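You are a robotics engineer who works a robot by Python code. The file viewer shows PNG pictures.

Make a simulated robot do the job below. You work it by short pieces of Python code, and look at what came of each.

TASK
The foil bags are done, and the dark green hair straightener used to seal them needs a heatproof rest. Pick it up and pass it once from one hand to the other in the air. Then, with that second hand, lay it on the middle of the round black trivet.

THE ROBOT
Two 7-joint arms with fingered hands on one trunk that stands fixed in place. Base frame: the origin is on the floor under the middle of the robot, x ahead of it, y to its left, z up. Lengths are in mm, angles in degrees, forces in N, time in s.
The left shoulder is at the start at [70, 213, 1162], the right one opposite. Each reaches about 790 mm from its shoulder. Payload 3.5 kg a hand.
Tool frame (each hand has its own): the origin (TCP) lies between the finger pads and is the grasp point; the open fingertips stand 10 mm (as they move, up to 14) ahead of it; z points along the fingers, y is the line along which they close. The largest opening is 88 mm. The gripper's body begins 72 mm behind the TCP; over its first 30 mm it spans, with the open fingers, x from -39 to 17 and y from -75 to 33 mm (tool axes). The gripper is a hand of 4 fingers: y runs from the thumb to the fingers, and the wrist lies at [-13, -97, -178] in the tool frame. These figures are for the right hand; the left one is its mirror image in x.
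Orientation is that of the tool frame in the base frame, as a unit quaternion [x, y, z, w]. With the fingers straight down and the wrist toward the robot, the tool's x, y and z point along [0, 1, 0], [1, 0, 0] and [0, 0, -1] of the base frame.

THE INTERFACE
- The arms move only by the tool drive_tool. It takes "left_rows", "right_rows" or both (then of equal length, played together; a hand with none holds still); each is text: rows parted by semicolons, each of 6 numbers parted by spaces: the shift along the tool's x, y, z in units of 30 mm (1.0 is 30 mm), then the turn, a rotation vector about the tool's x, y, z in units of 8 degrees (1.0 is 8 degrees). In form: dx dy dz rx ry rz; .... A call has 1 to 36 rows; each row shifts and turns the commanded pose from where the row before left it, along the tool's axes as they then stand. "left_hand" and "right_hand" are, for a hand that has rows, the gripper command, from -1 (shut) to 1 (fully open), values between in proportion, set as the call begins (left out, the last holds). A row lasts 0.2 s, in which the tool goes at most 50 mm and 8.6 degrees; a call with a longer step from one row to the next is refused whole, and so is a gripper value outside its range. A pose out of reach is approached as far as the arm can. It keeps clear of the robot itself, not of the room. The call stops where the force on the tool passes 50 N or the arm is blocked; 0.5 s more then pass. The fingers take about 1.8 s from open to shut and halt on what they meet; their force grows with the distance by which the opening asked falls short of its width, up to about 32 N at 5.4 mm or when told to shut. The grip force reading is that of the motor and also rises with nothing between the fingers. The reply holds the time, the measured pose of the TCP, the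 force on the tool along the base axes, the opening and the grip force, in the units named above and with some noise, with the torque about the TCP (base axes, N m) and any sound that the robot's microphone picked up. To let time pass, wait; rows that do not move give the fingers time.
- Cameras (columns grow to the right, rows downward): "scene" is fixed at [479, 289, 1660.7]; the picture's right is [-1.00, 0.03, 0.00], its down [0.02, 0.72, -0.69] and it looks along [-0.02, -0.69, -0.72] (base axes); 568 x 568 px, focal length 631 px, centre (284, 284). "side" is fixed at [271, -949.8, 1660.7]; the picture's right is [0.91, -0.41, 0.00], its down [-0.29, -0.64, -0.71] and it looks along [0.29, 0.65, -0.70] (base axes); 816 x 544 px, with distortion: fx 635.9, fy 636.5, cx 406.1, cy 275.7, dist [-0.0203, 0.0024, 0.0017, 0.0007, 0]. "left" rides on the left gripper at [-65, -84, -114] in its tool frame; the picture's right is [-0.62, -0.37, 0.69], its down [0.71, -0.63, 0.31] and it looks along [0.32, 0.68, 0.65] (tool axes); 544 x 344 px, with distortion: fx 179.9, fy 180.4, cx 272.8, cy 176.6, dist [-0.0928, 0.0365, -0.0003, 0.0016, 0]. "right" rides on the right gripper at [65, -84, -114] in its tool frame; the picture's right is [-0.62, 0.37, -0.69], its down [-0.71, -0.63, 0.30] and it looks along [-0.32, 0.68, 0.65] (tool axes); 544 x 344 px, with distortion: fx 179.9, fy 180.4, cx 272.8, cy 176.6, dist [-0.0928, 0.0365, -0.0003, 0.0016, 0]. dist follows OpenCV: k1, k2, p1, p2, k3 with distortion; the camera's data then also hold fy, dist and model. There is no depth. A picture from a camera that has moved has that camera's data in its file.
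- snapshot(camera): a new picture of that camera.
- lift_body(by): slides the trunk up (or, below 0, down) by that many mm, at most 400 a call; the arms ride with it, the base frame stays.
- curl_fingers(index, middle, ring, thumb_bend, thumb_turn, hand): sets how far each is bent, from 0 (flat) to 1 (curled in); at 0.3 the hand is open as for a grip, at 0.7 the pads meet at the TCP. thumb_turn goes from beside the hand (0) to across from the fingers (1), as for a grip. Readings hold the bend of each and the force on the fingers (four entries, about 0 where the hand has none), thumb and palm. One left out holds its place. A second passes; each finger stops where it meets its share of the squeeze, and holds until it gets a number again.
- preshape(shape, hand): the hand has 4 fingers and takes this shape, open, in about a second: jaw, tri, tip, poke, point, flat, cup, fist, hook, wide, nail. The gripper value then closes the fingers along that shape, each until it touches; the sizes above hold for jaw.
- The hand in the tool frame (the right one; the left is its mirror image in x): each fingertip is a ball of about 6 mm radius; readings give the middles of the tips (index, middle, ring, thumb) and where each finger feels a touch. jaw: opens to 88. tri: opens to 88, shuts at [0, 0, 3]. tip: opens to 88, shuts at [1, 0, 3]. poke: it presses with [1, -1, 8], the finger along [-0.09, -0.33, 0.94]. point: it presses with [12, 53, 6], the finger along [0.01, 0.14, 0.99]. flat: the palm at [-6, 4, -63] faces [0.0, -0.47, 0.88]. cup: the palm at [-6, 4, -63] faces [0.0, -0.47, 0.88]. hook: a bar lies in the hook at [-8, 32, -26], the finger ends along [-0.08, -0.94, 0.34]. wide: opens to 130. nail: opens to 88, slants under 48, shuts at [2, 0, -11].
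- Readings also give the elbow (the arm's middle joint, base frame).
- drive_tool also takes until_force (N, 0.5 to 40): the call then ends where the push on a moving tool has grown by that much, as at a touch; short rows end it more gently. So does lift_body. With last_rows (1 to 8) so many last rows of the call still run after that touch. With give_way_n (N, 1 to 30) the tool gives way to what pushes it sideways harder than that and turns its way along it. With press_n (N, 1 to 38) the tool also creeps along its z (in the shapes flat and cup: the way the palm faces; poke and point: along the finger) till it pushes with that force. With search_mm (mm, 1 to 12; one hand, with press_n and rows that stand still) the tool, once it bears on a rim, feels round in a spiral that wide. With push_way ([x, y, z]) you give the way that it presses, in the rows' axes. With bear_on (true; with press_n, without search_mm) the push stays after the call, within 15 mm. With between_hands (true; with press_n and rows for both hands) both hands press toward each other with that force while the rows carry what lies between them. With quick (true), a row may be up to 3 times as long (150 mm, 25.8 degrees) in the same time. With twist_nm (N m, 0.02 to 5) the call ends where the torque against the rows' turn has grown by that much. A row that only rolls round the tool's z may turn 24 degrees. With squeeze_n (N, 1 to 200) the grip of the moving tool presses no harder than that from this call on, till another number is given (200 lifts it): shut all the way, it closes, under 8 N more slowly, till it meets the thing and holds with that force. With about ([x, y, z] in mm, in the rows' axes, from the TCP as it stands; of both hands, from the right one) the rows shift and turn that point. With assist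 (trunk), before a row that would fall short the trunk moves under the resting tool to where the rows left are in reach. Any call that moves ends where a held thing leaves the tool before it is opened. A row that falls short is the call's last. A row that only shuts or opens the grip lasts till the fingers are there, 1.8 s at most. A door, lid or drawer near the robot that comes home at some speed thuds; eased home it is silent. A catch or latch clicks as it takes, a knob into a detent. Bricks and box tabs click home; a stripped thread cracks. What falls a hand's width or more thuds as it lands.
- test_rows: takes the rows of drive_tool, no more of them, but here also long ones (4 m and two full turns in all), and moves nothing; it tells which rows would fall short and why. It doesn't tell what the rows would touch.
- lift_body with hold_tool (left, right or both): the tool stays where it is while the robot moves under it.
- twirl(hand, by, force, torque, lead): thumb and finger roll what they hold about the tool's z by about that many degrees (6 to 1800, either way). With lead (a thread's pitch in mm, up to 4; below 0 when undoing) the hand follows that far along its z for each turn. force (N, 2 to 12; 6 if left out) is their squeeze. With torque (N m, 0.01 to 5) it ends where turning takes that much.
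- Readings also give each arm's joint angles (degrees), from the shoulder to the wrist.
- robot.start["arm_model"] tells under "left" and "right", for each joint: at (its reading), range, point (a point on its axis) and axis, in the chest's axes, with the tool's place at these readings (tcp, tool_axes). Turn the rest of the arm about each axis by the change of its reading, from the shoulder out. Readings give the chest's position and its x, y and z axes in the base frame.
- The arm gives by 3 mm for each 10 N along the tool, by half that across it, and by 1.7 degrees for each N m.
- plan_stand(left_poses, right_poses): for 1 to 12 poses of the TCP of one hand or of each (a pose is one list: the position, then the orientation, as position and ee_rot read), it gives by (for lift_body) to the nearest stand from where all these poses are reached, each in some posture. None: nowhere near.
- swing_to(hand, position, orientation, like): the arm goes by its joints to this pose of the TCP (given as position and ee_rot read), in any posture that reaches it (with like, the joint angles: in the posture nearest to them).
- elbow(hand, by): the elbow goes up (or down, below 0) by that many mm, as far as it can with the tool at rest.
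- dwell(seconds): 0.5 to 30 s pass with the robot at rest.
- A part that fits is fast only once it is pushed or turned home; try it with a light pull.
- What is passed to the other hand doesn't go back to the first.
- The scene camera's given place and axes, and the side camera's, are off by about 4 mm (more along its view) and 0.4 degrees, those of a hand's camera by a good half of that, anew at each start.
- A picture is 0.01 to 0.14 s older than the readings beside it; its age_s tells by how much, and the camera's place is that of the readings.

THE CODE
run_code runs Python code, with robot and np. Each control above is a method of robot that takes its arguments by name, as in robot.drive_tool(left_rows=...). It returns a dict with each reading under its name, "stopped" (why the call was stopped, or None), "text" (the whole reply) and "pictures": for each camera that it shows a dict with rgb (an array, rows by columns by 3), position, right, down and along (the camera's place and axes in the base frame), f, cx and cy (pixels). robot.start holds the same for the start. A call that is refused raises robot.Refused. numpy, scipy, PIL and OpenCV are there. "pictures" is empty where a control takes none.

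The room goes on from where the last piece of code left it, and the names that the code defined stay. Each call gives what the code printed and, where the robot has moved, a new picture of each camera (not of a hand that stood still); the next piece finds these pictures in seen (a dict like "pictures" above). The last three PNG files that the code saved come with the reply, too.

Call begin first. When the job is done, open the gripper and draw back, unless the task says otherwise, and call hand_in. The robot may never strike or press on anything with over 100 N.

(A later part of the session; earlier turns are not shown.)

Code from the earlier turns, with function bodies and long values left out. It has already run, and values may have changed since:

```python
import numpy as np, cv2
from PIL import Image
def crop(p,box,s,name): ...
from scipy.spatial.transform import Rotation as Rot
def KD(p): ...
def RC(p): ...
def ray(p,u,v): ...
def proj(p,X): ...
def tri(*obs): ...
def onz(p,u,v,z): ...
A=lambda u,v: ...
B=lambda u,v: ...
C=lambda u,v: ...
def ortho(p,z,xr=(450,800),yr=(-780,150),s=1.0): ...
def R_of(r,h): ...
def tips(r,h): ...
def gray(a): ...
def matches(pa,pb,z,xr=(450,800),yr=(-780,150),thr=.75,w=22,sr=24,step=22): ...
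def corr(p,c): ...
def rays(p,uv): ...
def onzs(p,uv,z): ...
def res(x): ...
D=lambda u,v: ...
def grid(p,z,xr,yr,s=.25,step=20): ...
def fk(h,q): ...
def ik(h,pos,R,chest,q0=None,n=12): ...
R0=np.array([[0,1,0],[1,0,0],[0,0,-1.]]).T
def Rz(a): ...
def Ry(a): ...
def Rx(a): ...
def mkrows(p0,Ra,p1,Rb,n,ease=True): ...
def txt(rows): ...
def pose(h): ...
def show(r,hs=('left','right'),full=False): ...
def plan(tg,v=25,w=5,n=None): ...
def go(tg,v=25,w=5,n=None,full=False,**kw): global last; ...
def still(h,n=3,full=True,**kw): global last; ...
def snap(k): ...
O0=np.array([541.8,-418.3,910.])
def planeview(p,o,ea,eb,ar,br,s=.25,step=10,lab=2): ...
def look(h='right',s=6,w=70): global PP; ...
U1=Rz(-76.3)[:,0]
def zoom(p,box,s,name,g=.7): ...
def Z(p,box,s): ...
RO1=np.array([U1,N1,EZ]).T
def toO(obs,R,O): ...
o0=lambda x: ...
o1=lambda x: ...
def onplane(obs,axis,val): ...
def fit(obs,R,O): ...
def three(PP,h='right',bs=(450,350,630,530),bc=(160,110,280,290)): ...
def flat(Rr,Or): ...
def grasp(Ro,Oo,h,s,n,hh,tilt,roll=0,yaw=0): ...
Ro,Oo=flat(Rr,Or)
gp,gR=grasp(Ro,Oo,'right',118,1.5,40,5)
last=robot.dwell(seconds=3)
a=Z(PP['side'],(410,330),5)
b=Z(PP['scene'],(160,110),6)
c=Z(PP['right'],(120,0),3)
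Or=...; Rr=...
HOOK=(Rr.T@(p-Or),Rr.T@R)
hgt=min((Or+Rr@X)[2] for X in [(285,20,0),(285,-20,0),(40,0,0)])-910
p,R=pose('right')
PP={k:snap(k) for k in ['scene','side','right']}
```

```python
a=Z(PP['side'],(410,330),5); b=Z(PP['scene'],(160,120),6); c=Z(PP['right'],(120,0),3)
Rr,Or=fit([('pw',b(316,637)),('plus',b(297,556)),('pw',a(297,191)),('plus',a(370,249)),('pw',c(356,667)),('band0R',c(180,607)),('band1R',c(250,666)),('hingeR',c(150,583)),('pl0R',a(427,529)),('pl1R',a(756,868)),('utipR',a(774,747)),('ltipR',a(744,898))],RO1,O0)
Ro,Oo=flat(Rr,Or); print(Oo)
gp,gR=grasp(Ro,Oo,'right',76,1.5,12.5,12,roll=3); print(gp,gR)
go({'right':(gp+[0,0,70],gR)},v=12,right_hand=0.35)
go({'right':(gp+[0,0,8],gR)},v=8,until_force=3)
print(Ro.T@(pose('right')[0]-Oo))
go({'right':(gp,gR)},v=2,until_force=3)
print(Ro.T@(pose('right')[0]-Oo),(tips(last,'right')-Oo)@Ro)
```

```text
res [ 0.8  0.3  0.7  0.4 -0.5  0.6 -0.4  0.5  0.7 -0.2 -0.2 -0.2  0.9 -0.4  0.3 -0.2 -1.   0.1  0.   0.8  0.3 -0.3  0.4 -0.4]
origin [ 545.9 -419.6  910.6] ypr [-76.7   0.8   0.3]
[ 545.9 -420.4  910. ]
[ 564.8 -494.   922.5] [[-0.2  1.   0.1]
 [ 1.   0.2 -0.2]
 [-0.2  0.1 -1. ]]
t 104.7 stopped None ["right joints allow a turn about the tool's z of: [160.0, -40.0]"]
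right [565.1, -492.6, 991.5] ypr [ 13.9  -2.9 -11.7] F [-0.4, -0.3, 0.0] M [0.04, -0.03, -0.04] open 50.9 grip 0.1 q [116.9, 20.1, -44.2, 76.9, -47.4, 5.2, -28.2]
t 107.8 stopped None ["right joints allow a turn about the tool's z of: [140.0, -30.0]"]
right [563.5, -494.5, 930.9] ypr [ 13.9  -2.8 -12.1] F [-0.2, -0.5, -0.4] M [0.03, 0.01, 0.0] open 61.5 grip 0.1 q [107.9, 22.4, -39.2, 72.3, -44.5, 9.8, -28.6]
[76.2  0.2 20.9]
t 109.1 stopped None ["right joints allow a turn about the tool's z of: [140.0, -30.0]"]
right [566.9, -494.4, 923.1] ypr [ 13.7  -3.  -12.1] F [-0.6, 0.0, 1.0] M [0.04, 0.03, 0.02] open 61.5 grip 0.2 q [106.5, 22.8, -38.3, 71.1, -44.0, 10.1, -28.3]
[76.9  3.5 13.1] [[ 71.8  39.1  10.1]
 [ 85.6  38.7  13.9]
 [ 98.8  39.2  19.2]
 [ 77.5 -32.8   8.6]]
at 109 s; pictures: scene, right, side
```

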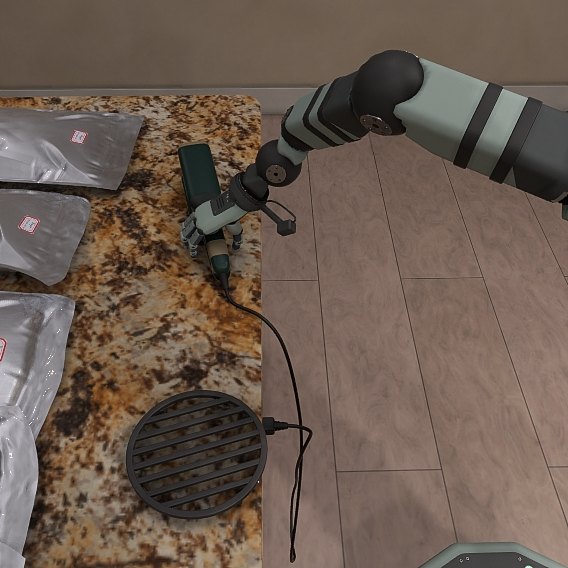

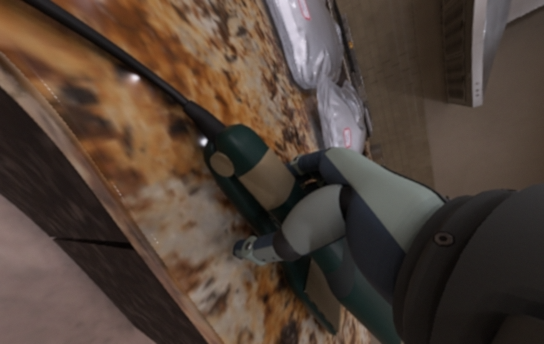

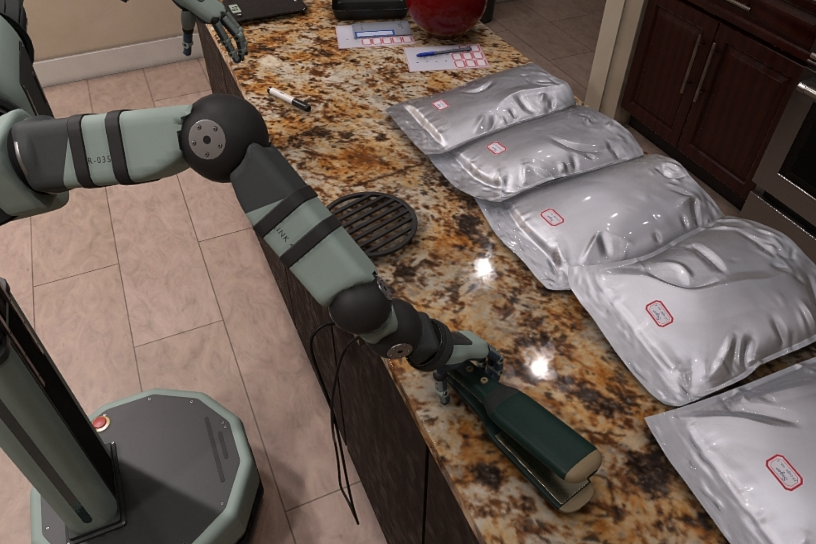

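```python
gp,gR=grasp(Ro,Oo,'right',76,2,11.5,7,roll=1.5)
go({'right':(gp,gR)},v=1,w=1.5,until_force=3)
print(Ro.T@(pose('right')[0]-Oo),(tips(last,'right')-Oo)@Ro)
still('right',8,right_hand=-1,squeeze_n=8)
still('right',4,right_hand=-1,squeeze_n=200)
p,R=pose('right')
go({'right':(p+[0,0,8],R)},v=2,full=True)
last=robot.dwell(seconds=1); show(last,('right',),True)
PP={k:snap(k) for k in ['scene','side','right']}
three(PP,bs=(410,330,620,530),bc=(160,120,280,300))
```

```text
t 110.3 stopped None ["right joints allow a turn about the tool's z of: [140.0, -20.0]"]
right [563.4, -494.0, 919.7] ypr [13.7 -1.6 -6.8] F [0.4, 0.4, 0.5] M [0.02, -0.02, 0.03] open 57.1 grip 0.0 q [105.0, 26.4, -37.0, 65.0, -47.2, 3.5, -25.0]
[75.7  0.2  9.7] [[ 70.2  35.6   6.3]
 [ 84.3  35.4   8.8]
 [ 97.9  36.1  12.9]
 [ 76.9 -36.1   6.8]]
t 113.2 stopped None ["right joints allow a turn about the tool's z of: [140.0, -20.0]"]
right [565.0, -493.8, 920.6] ypr [13.7 -1.6 -6.8] F [-0.8, -0.2, 2.2] M [-0.01, 0.08, 0.02] open 27.7 grip 7.6 q [105.1, 26.4, -37.0, 65.0, -47.2, 3.5, -25.1]
    {'right_bend': [0.6, 0.59, 0.59, 0.56, 1.0], 'right_finger forces': [3.5, 1.7, 2.0, 0.1, 8.8, 0.0], 'right_fingertips': [[5.9, 16.4, 3.1], [-8.8, 18.6, 3.1], [-23.0, 19.2, -0.2], [0.2, -24.2, 2.0]], 'right_touch': [[4.4, 12.7, 2.6], [-8.5, 12.8, 3.1], [-23.8, 15.4, -0.1], [0.3, -21.7, 3.7]], 'right_elbow': [323.3, -358.3, 1286.5]}
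t 114.1 stopped None ["right joints allow a turn about the tool's z of: [140.0, -20.0]"]
right [565.2, -494.8, 921.1] ypr [13.8 -1.6 -6.9] F [1.4, 0.0, 1.1] M [-0.06, 0.04, -0.05] open 20.3 grip 32.1 q [105.1, 26.4, -37.0, 65.0, -47.2, 3.5, -25.1]
    {'right_bend': [0.61, 0.61, 0.6, 0.55, 1.0], 'right_finger forces': [17.1, 9.7, 4.1, 0.1, 33.8, 0.1], 'right_fingertips': [[7.6, 15.2, 4.1], [-10.2, 17.3, 4.2], [-23.4, 17.5, 0.7], [-0.1, -22.5, 3.4]], 'right_touch': [[7.9, 13.1, 2.4], [-10.0, 12.9, 1.1], [-22.8, 13.9, 0.4], [0.1, -20.5, 2.8]], 'right_elbow': [322.2, -360.5, 1290.0]}
t 115.2 stopped None ["right joints allow a turn about the tool's z of: [140.0, -20.0]"]
right [565.1, -495.8, 927.2] ypr [13.6 -1.6 -6.9] F [-0.4, -1.1, -3.1] M [-0.05, -0.01, 0.03] open 19.8 grip 31.8 q [106.4, 26.0, -37.7, 66.0, -47.5, 3.3, -25.2]
    {'right_bend': [0.62, 0.61, 0.6, 0.55, 1.0], 'right_finger forces': [16.1, 9.6, 3.8, 0.0, 31.2, 0.0], 'right_fingertips': [[8.6, 15.1, 2.6], [-9.8, 16.1, 3.7], [-23.4, 17.5, 0.7], [1.4, -23.3, 2.6]], 'right_touch': [[8.8, 11.3, 2.1], [-10.1, 12.9, 1.9], [-22.5, 14.1, -0.4], [1.0, -20.4, 2.2]], 'right_elbow': [320.8, -359.7, 1293.1]}
t 116.3 stopped None []
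right [565.1, -493.9, 927.8] ypr [13.8 -1.8 -6.9] F [-0.1, 0.3, -1.4] M [0.0, -0.02, 0.07] open 19.3 grip 31.9 q [106.3, 26.1, -37.6, 65.9, -47.6, 3.2, -25.3]
    {'right_bend': [0.62, 0.61, 0.6, 0.55, 1.0], 'right_finger forces': [16.5, 9.5, 3.6, 0.0, 30.8, 0.0], 'right_fingertips': [[6.9, 15.3, 3.5], [-9.8, 16.1, 3.7], [-22.6, 17.0, 0.8], [1.4, -23.3, 2.6]], 'right_touch': [[6.6, 12.7, 2.3], [-9.4, 12.3, 2.2], [-23.4, 14.6, -0.1], [0.3, -19.7, 2.3]], 'right_elbow': [322.4, -357.0, 1291.7]}
at 116 s; pictures: scene, right, side, a.png, b.png, c.png
```

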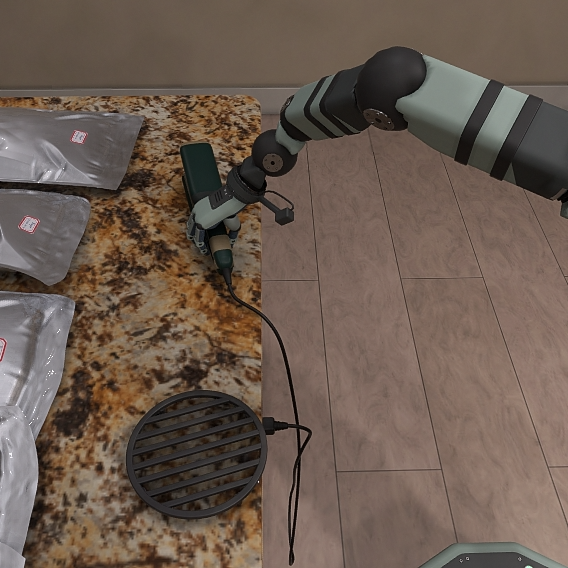

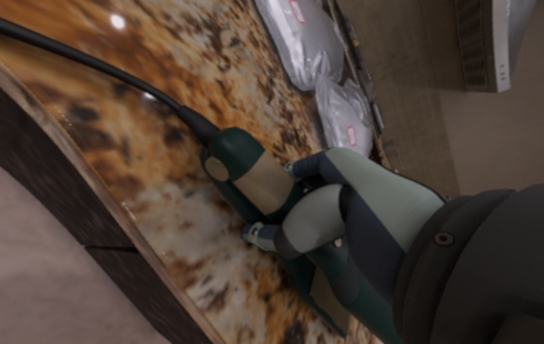

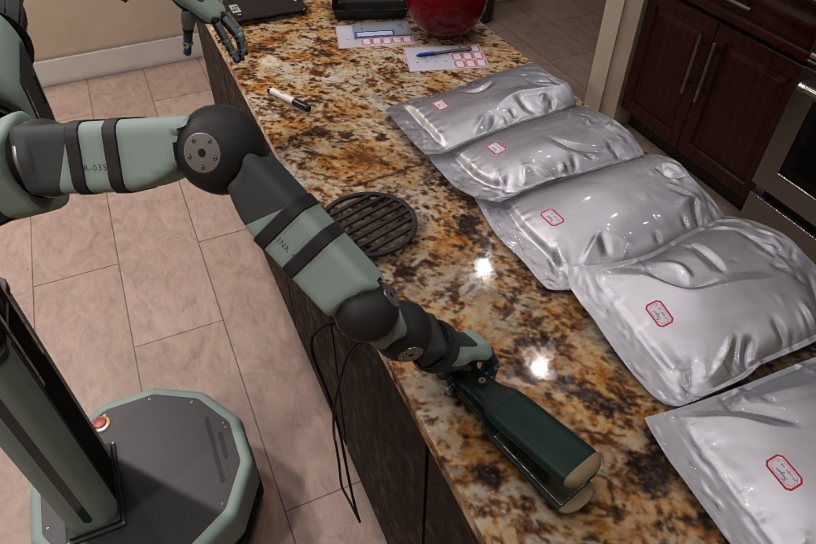

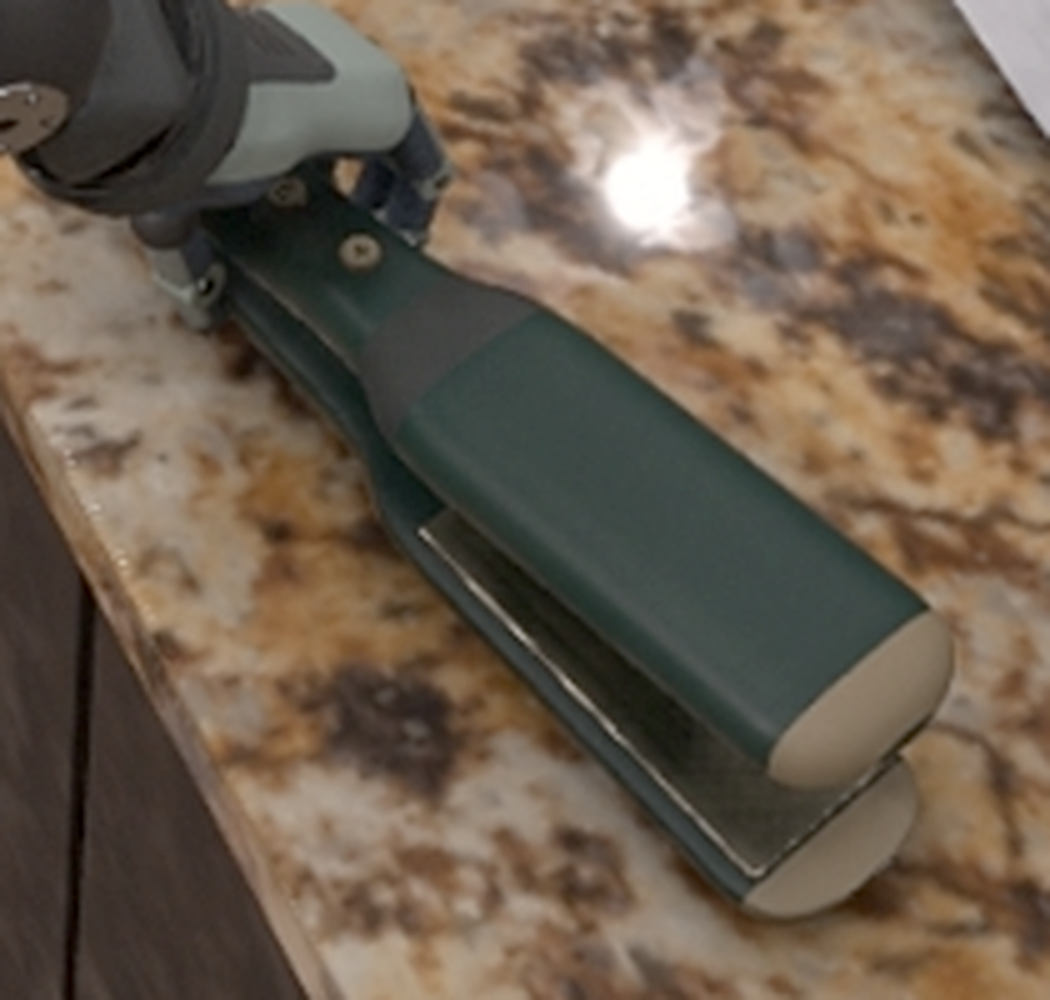

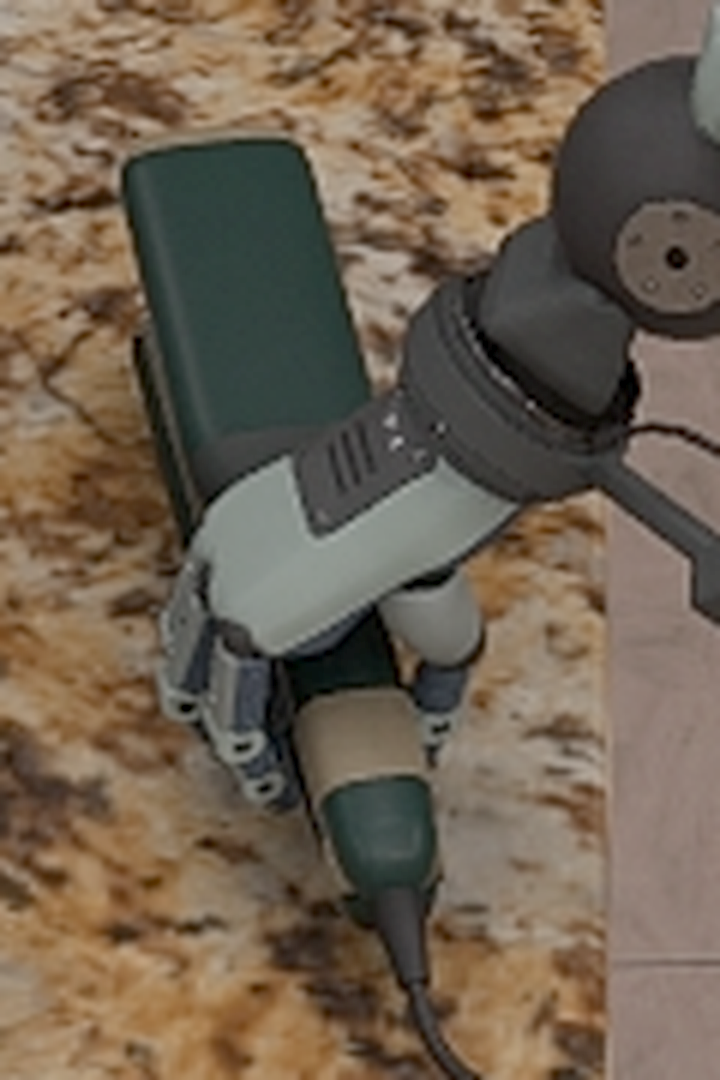

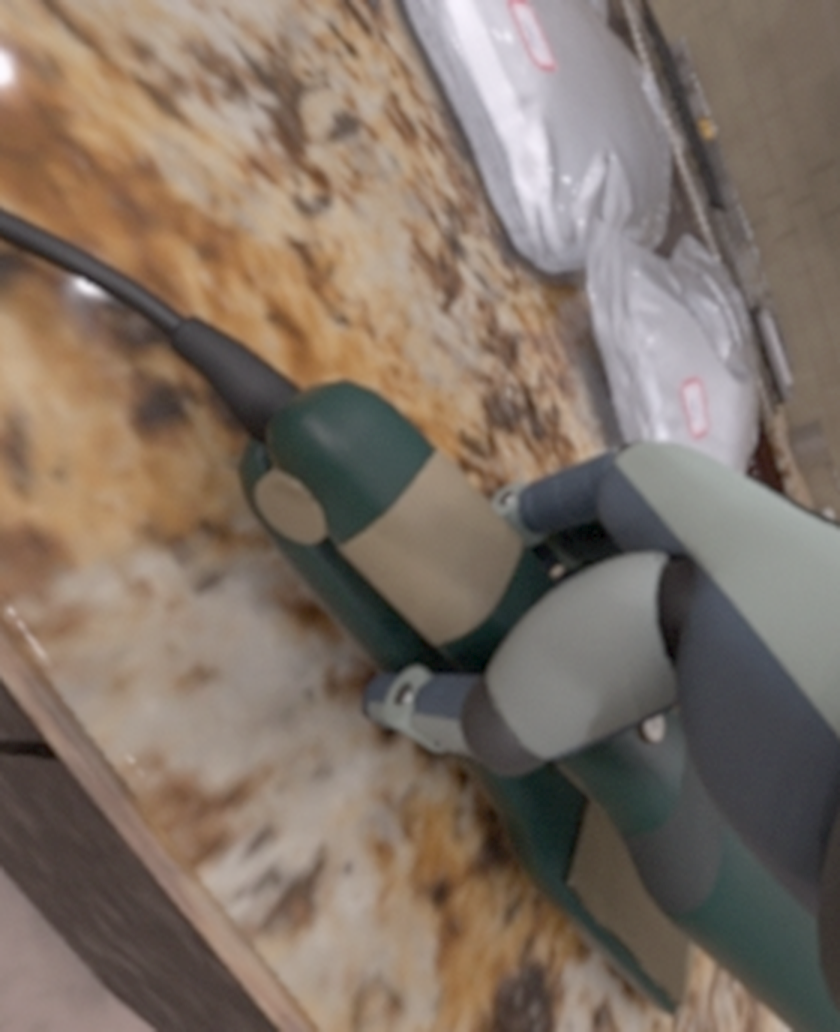

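```python
def turn(h,axis,deg,about=(0,0,2.5),shift=(0,0,0)):
    p,R=pose(h); c=p+R@np.array(about,float); T=Rot.from_rotvec(np.radians(deg)*np.array(axis)).as_matrix()
    return c+T@(p-c)+shift,T@R
Nn=Ro[:,1]
for k in range(3):
    go({'right':turn('right',Nn,-8,shift=(0,0,1))},v=5,w=2,full=True)
PP={k:snap(k) for k in ['scene','side','right']}
three(PP,bs=(410,330,620,530),bc=(160,120,280,300))
```

```text
t 117.6 stopped None ["right joints allow a turn about the tool's z of: [140.0, -30.0]"]
right [564.0, -493.7, 928.1] ypr [ 13.9  -1.6 -14.4] F [-0.7, 0.5, -3.2] M [0.06, -0.01, 0.06] open 19.4 grip 32.2 q [107.8, 19.6, -40.9, 74.4, -43.2, 11.6, -28.3]
    {'right_bend': [0.62, 0.61, 0.61, 0.55, 1.0], 'right_finger forces': [15.3, 9.6, 2.9, 0.0, 30.6, 0.0], 'right_fingertips': [[7.0, 13.0, 3.0], [-8.9, 16.3, 3.6], [-22.6, 17.0, 0.8], [1.4, -23.3, 2.6]], 'right_touch': [[6.8, 11.7, 2.0], [-8.4, 13.4, 2.0], [-22.5, 13.6, 1.6], [1.3, -20.4, 1.2]], 'right_elbow': [339.0, -329.4, 1302.6]}
t 118.9 stopped None ["right joints allow a turn about the tool's z of: [150.0, -50.0]"]
right [564.9, -494.1, 928.8] ypr [ 13.9  -1.5 -22.3] F [-0.2, -0.6, -2.7] M [0.11, -0.02, 0.0] open 19.4 grip 31.9 q [108.2, 14.1, -41.3, 81.1, -36.5, 19.1, -30.3]
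    {'right_bend': [0.63, 0.61, 0.61, 0.55, 1.0], 'right_finger forces': [16.8, 10.1, 2.9, 0.1, 31.9, 0.0], 'right_fingertips': [[6.1, 13.8, 3.1], [-8.1, 15.9, 3.1], [-21.9, 15.7, -0.1], [1.4, -23.3, 2.6]], 'right_touch': [[5.7, 11.2, 1.6], [-7.8, 13.0, 2.4], [-22.2, 13.2, 1.2], [1.0, -19.8, 1.8]], 'right_elbow': [347.2, -302.4, 1306.5]}
t 120.1 stopped None ["right joints allow a turn about the tool's z of: [120.0, -60.0]"]
right [563.8, -493.9, 931.3] ypr [ 14.1  -1.5 -30.5] F [0.2, 0.2, -3.4] M [0.14, 0.05, -0.02] open 19.2 grip 32.3 q [108.0, 8.9, -40.6, 86.7, -28.6, 26.6, -30.9]
    {'right_bend': [0.63, 0.6, 0.63, 0.55, 1.0], 'right_finger forces': [16.9, 10.1, 2.1, 0.0, 31.3, 0.1], 'right_fingertips': [[6.1, 13.8, 3.1], [-7.1, 16.9, 3.3], [-21.6, 15.4, -1.1], [0.9, -21.2, 2.0]], 'right_touch': [[6.2, 12.3, 1.1], [-8.5, 13.9, 3.5], [-20.5, 13.4, 3.7], [0.9, -18.8, 2.0]], 'right_elbow': [352.1, -279.5, 1310.8]}
at 120 s; pictures: scene, right, side, a.png, b.png, c.png
```

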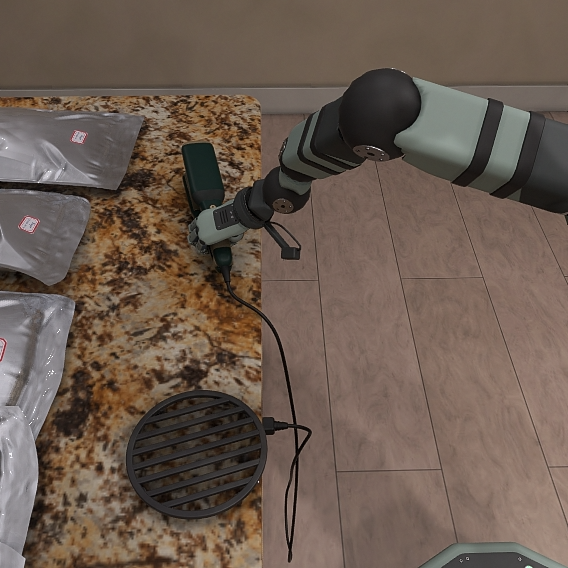

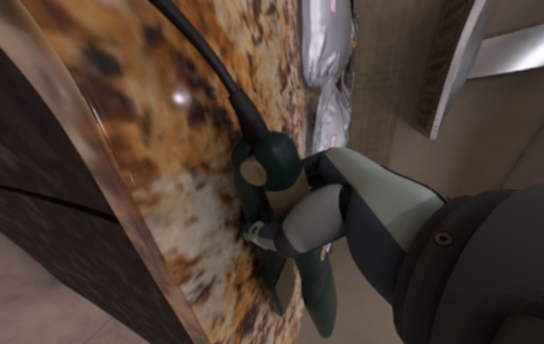

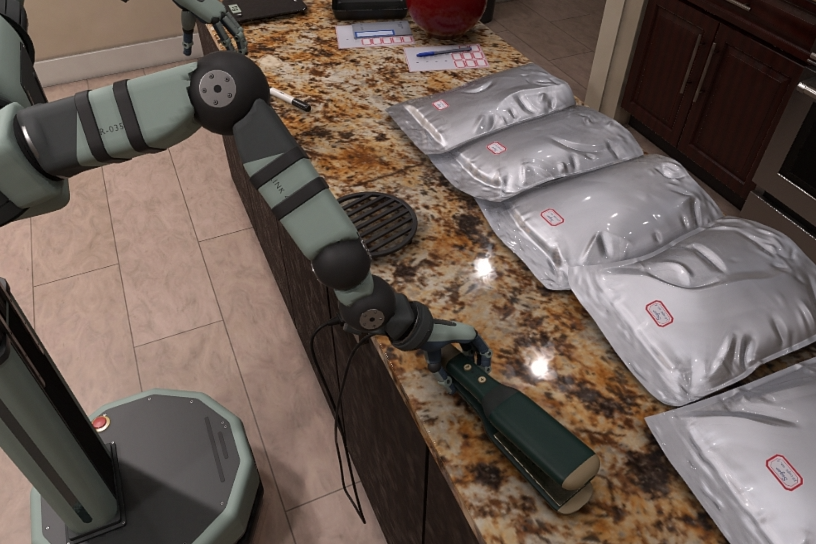

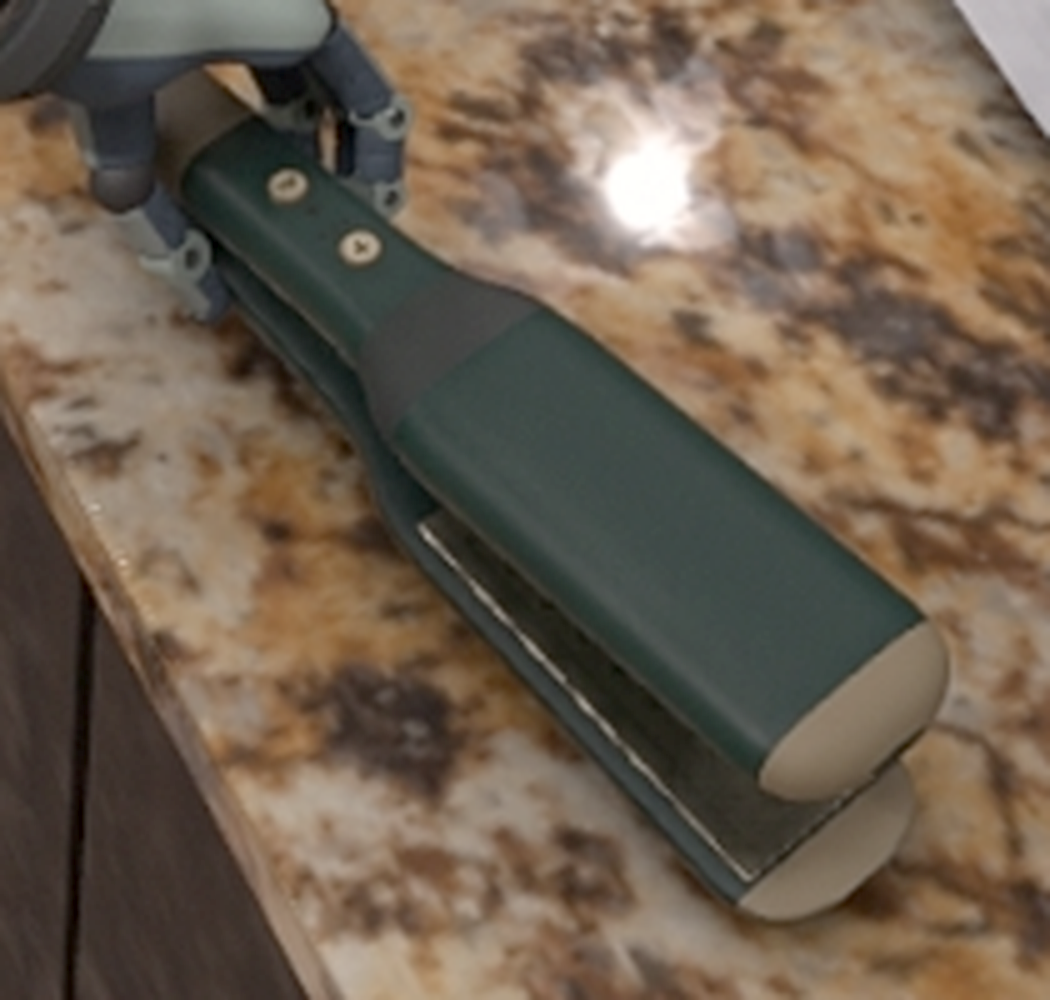

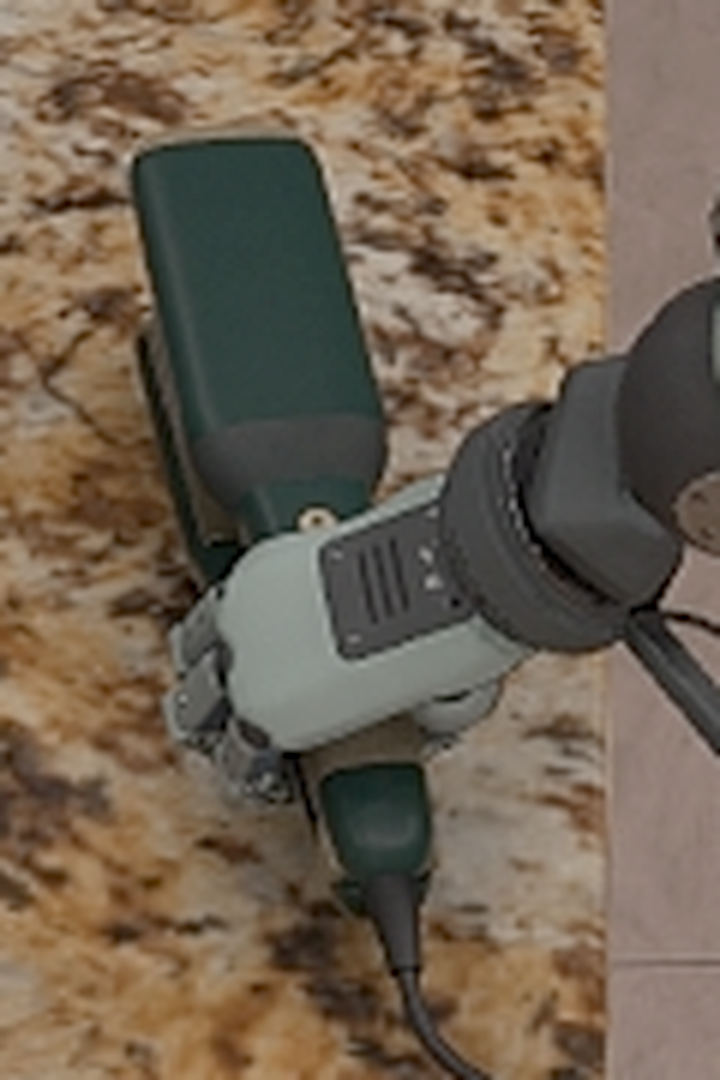

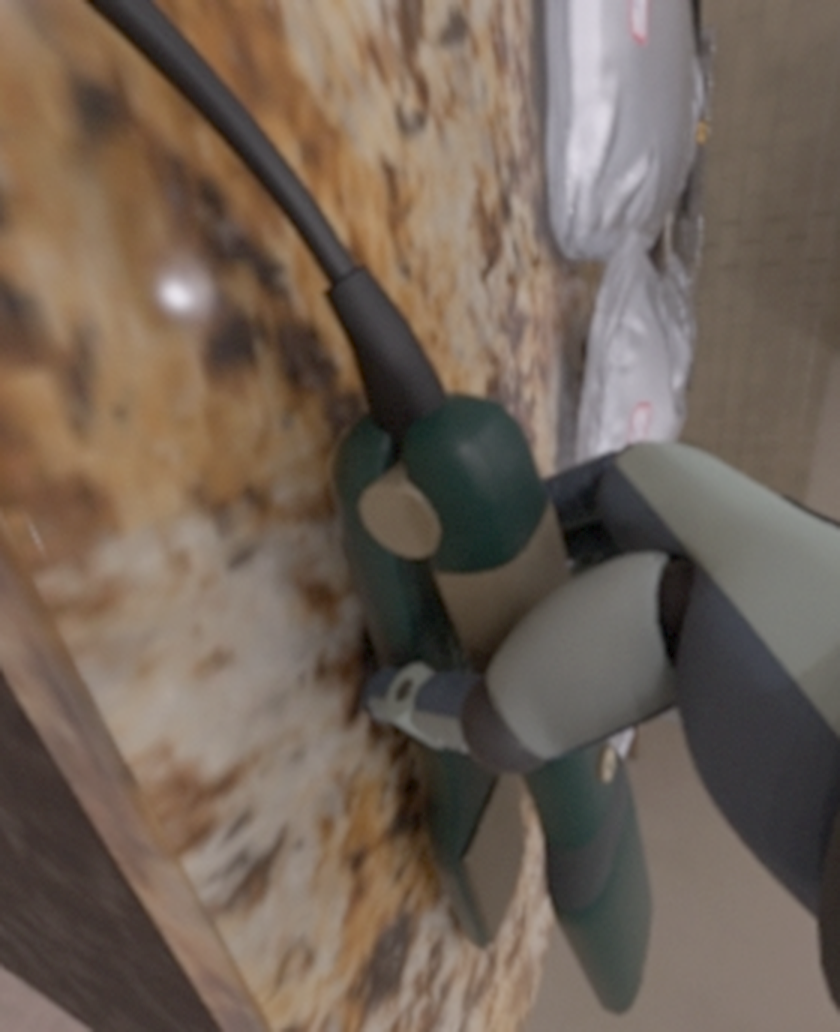

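```python
for k in range(3):
    go({'right':turn('right',Nn,-6,shift=(0,0,1))},v=5,w=1.5,full=True)
    if last['right_finger forces'][5]>2: break
PP={k:snap(k) for k in ['scene','side','right']}
three(PP,bs=(410,330,620,530),bc=(160,120,280,300))
```

```text
t 121.2 stopped None ["right joints allow a turn about the tool's z of: [110.0, -110.0]"]
right [564.7, -493.1, 931.7] ypr [ 14.2  -1.4 -36.5] F [-0.3, 0.1, -3.4] M [0.04, 0.0, -0.06] open 18.8 grip 32.1 q [107.4, 5.4, -39.4, 89.9, -21.4, 31.5, -29.8]
    {'right_bend': [0.64, 0.6, 0.62, 0.55, 1.0], 'right_finger forces': [14.4, 11.5, 3.4, 0.1, 29.4, 0.0], 'right_fingertips': [[6.1, 13.2, 3.0], [-6.8, 17.5, 2.5], [-22.6, 14.3, -0.3], [0.9, -21.2, 2.0]], 'right_touch': [[4.1, 11.0, 1.6], [-6.5, 14.2, 2.7], [-18.5, 13.9, 4.9], [0.5, -18.4, 1.7]], 'right_elbow': [355.7, -258.4, 1305.5]}
t 122.5 stopped None ["right joints allow a turn about the tool's z of: [110.0, -130.0]"]
right [564.4, -492.7, 932.2] ypr [ 14.9  -1.  -42.4] F [1.1, -0.5, -2.1] M [0.02, 0.0, 0.13] open 19.9 grip 31.7 q [106.3, 2.7, -37.8, 92.3, -14.0, 36.2, -28.6]
    {'right_bend': [0.64, 0.61, 0.64, 0.55, 1.0], 'right_finger forces': [24.7, 15.1, 6.6, 0.0, 32.3, 0.0], 'right_fingertips': [[0.7, 13.0, 3.7], [-9.4, 16.4, 2.0], [-22.6, 13.4, -0.5], [0.9, -21.2, 2.0]], 'right_touch': [[-1.1, 11.7, 1.1], [-7.3, 13.7, 2.7], [-21.1, 10.9, 1.8], [0.5, -19.0, 2.5]], 'right_elbow': [357.5, -243.0, 1300.7]}
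t 123.7 stopped None ["right joints allow a turn about the tool's z of: [100.0, -140.0]"]
right [564.1, -491.6, 932.4] ypr [ 14.4  -1.  -48.2] F [-0.1, 0.6, -4.0] M [0.3, 0.03, 0.02] open 19.9 grip 32.0 q [105.1, 0.4, -34.8, 93.7, -3.8, 39.4, -25.4]
    {'right_bend': [0.64, 0.61, 0.64, 0.55, 1.0], 'right_finger forces': [17.3, 13.0, 2.9, 0.1, 32.4, 1.2], 'right_fingertips': [[0.7, 13.0, 3.7], [-9.4, 16.7, 1.9], [-22.6, 13.4, -0.5], [1.1, -20.2, 1.4]], 'right_touch': [[0.1, 12.0, 1.6], [-7.6, 14.0, 1.7], [-19.9, 12.5, 4.7], [0.3, -18.2, 2.1]], 'right_elbow': [359.4, -232.3, 1294.1]}
at 124 s; pictures: scene, right, side, a.png, b.png, c.png
```

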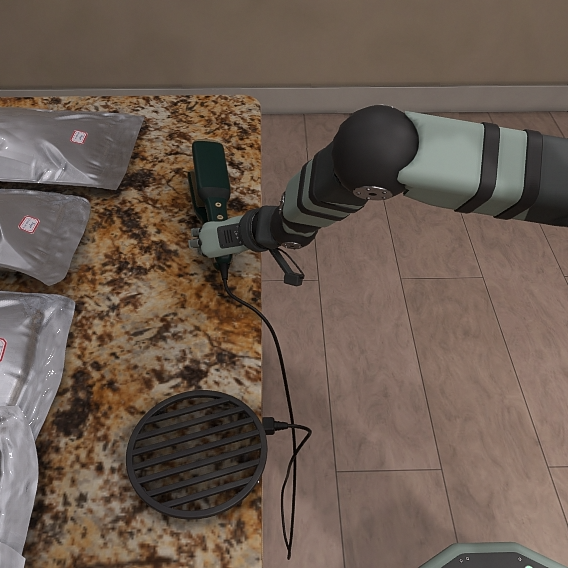

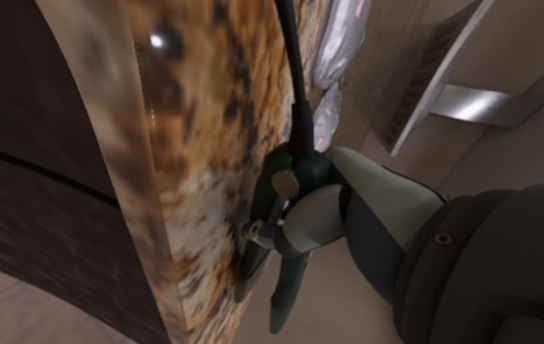

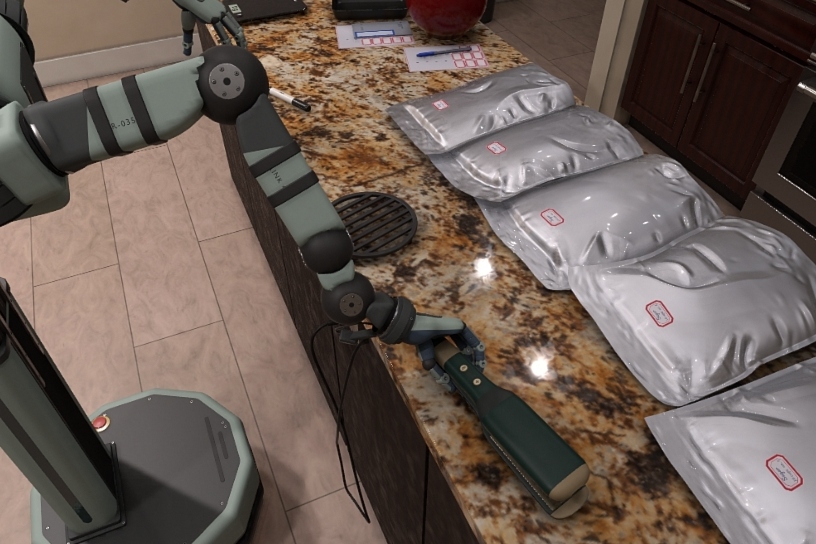

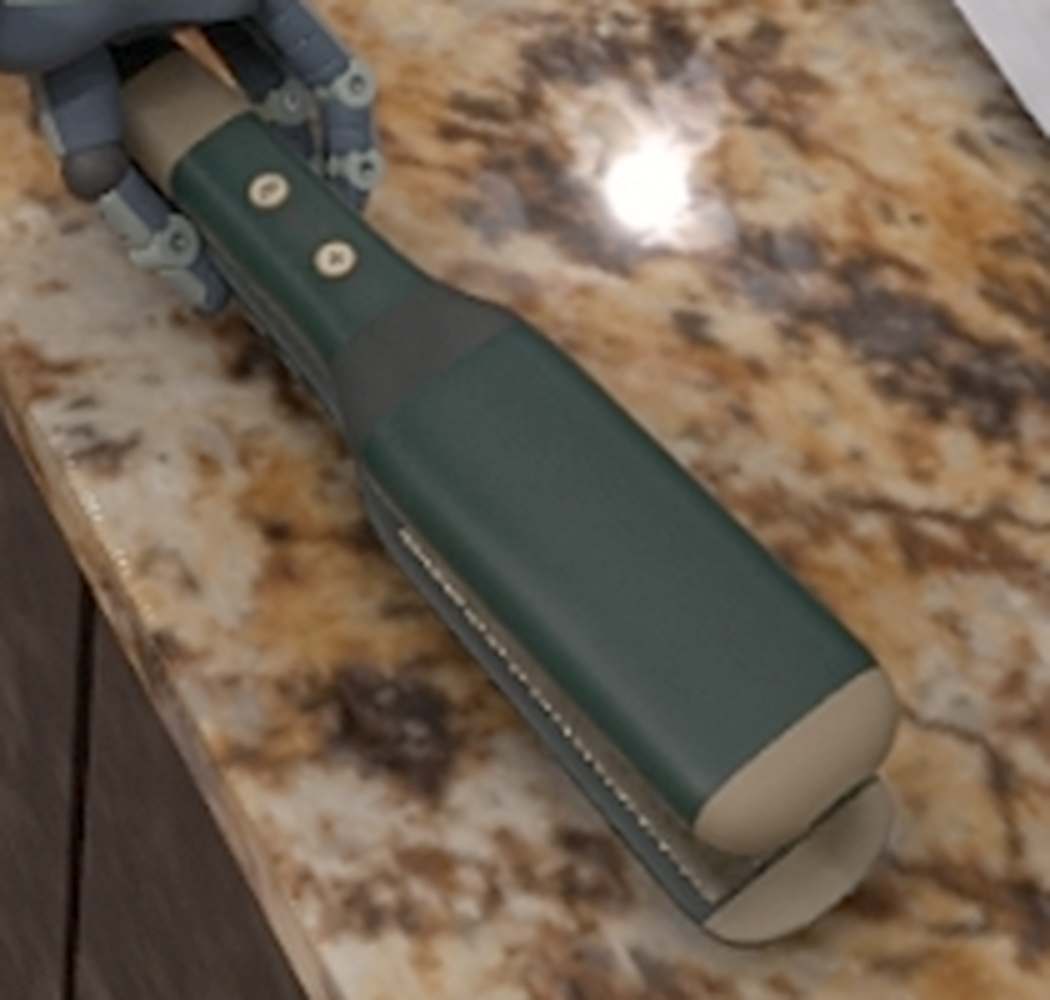

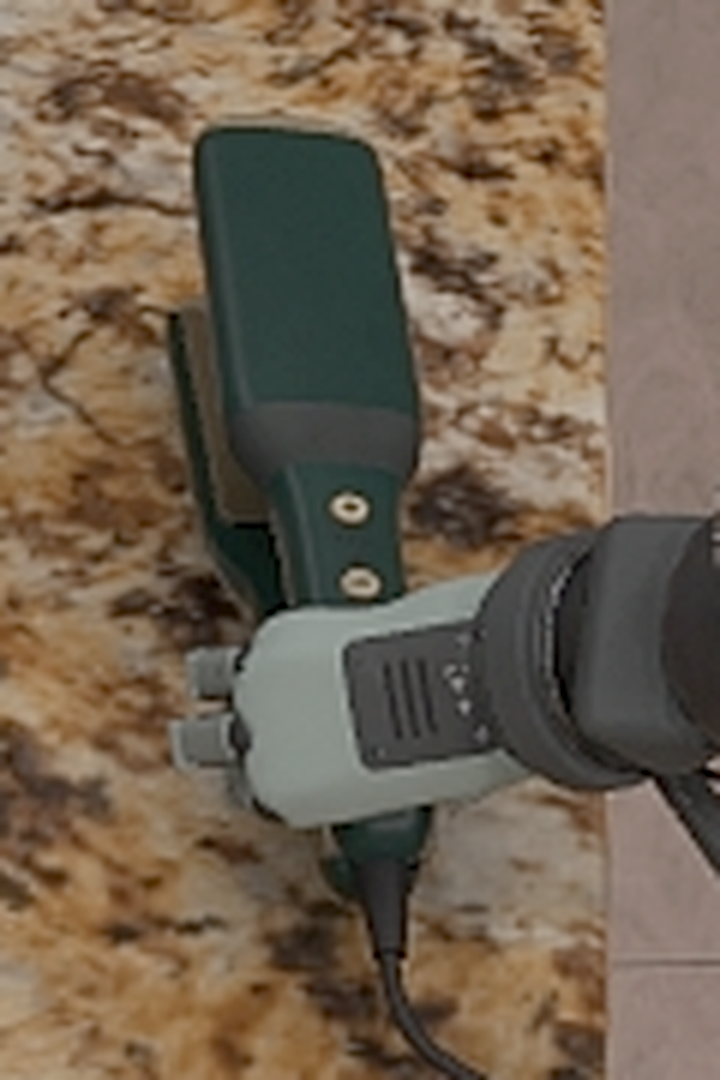

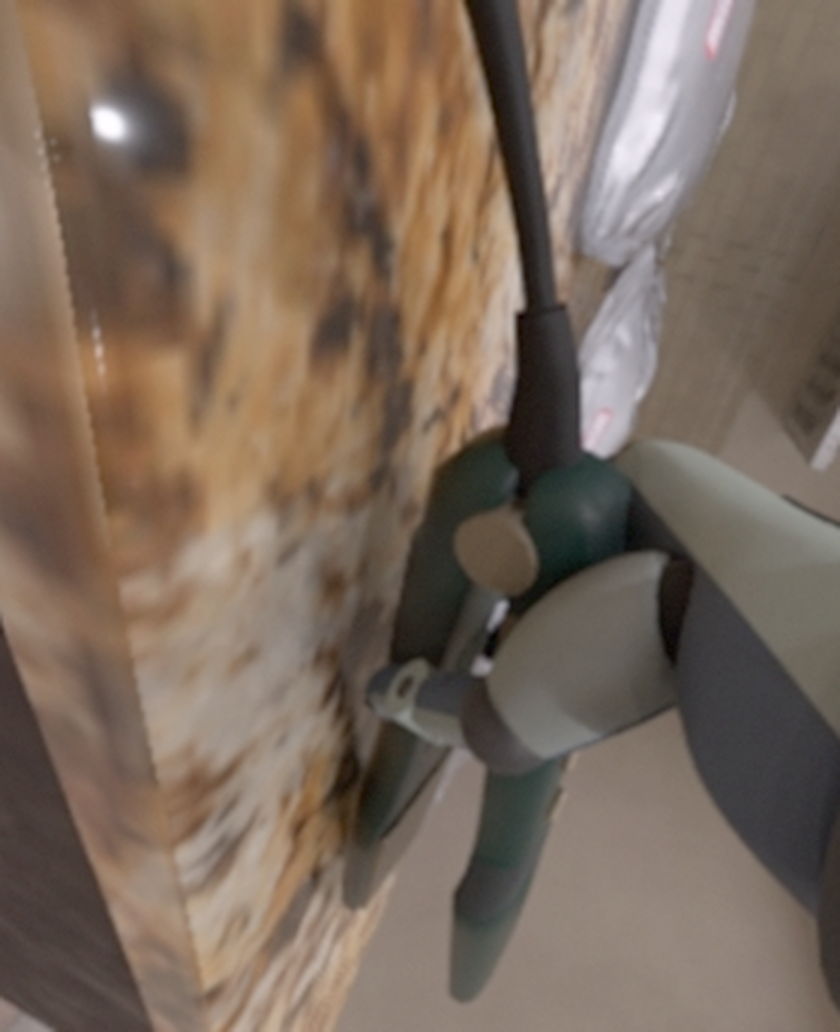

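```python
PA=PP
p,R=pose('right')
go({'right':(p+[0,0,20],R)},v=3,full=True)
PB={'right':snap('right')}
last=robot.dwell(seconds=8); show(last,('right',),True)
PP={k:snap(k) for k in ['scene','side','right']}
three(PP,bs=(410,330,620,530),bc=(160,110,280,290))
im=np.hstack([cv2.resize(x['right']['rgb'][100:344,210:370],None,fx=3,fy=3,interpolation=cv2.INTER_CUBIC) for x in (PA,PB,PP)])
Image.fromarray((255*(im/255.)**.6).astype('u1')).save('c.png')
```

```text
t 125.6 stopped None ["right joints allow a turn about the tool's z of: [110.0, -240.0]"]
right [563.2, -494.4, 953.8] ypr [ 14.3  -0.7 -48.7] F [-0.8, -0.4, -4.1] M [0.34, 0.0, 0.02] open 20.2 grip 31.9 q [108.2, -0.8, -36.4, 96.1, -5.7, 38.6, -26.7]
    {'right_bend': [0.64, 0.61, 0.63, 0.55, 1.0], 'right_finger forces': [16.9, 13.5, 5.0, 0.0, 34.0, 1.4], 'right_fingertips': [[0.7, 13.0, 3.7], [-7.6, 16.9, 1.9], [-23.4, 12.9, 1.5], [-0.6, -21.8, 2.4]], 'right_touch': [[-0.4, 12.3, 2.2], [-7.4, 13.7, 2.0], [-20.1, 11.6, 3.6], [-1.9, -17.7, 2.5]], 'right_elbow': [359.4, -223.4, 1310.1]}
t 133.8 stopped None []
right [563.8, -492.7, 954.8] ypr [ 14.3  -0.7 -48.7] F [0.7, 0.7, -3.6] M [0.31, 0.01, -0.02] open 20.1 grip 31.7 q [108.2, -0.8, -36.3, 96.1, -5.6, 38.5, -26.6]
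    {'right_bend': [0.65, 0.61, 0.63, 0.55, 1.0], 'right_finger forces': [14.7, 11.1, 4.4, 0.0, 32.6, 2.4], 'right_fingertips': [[2.1, 13.1, 3.1], [-10.2, 16.7, 1.9], [-24.3, 14.9, 0.7], [-1.4, -19.9, 2.1]], 'right_touch': [[0.9, 11.1, 0.8], [-10.7, 14.2, 2.9], [-21.4, 13.2, 5.0], [-2.2, -17.8, 2.6]], 'right_elbow': [359.4, -223.4, 1310.1]}
at 134 s; pictures: scene, right, side, a.png, b.png, c.png
```

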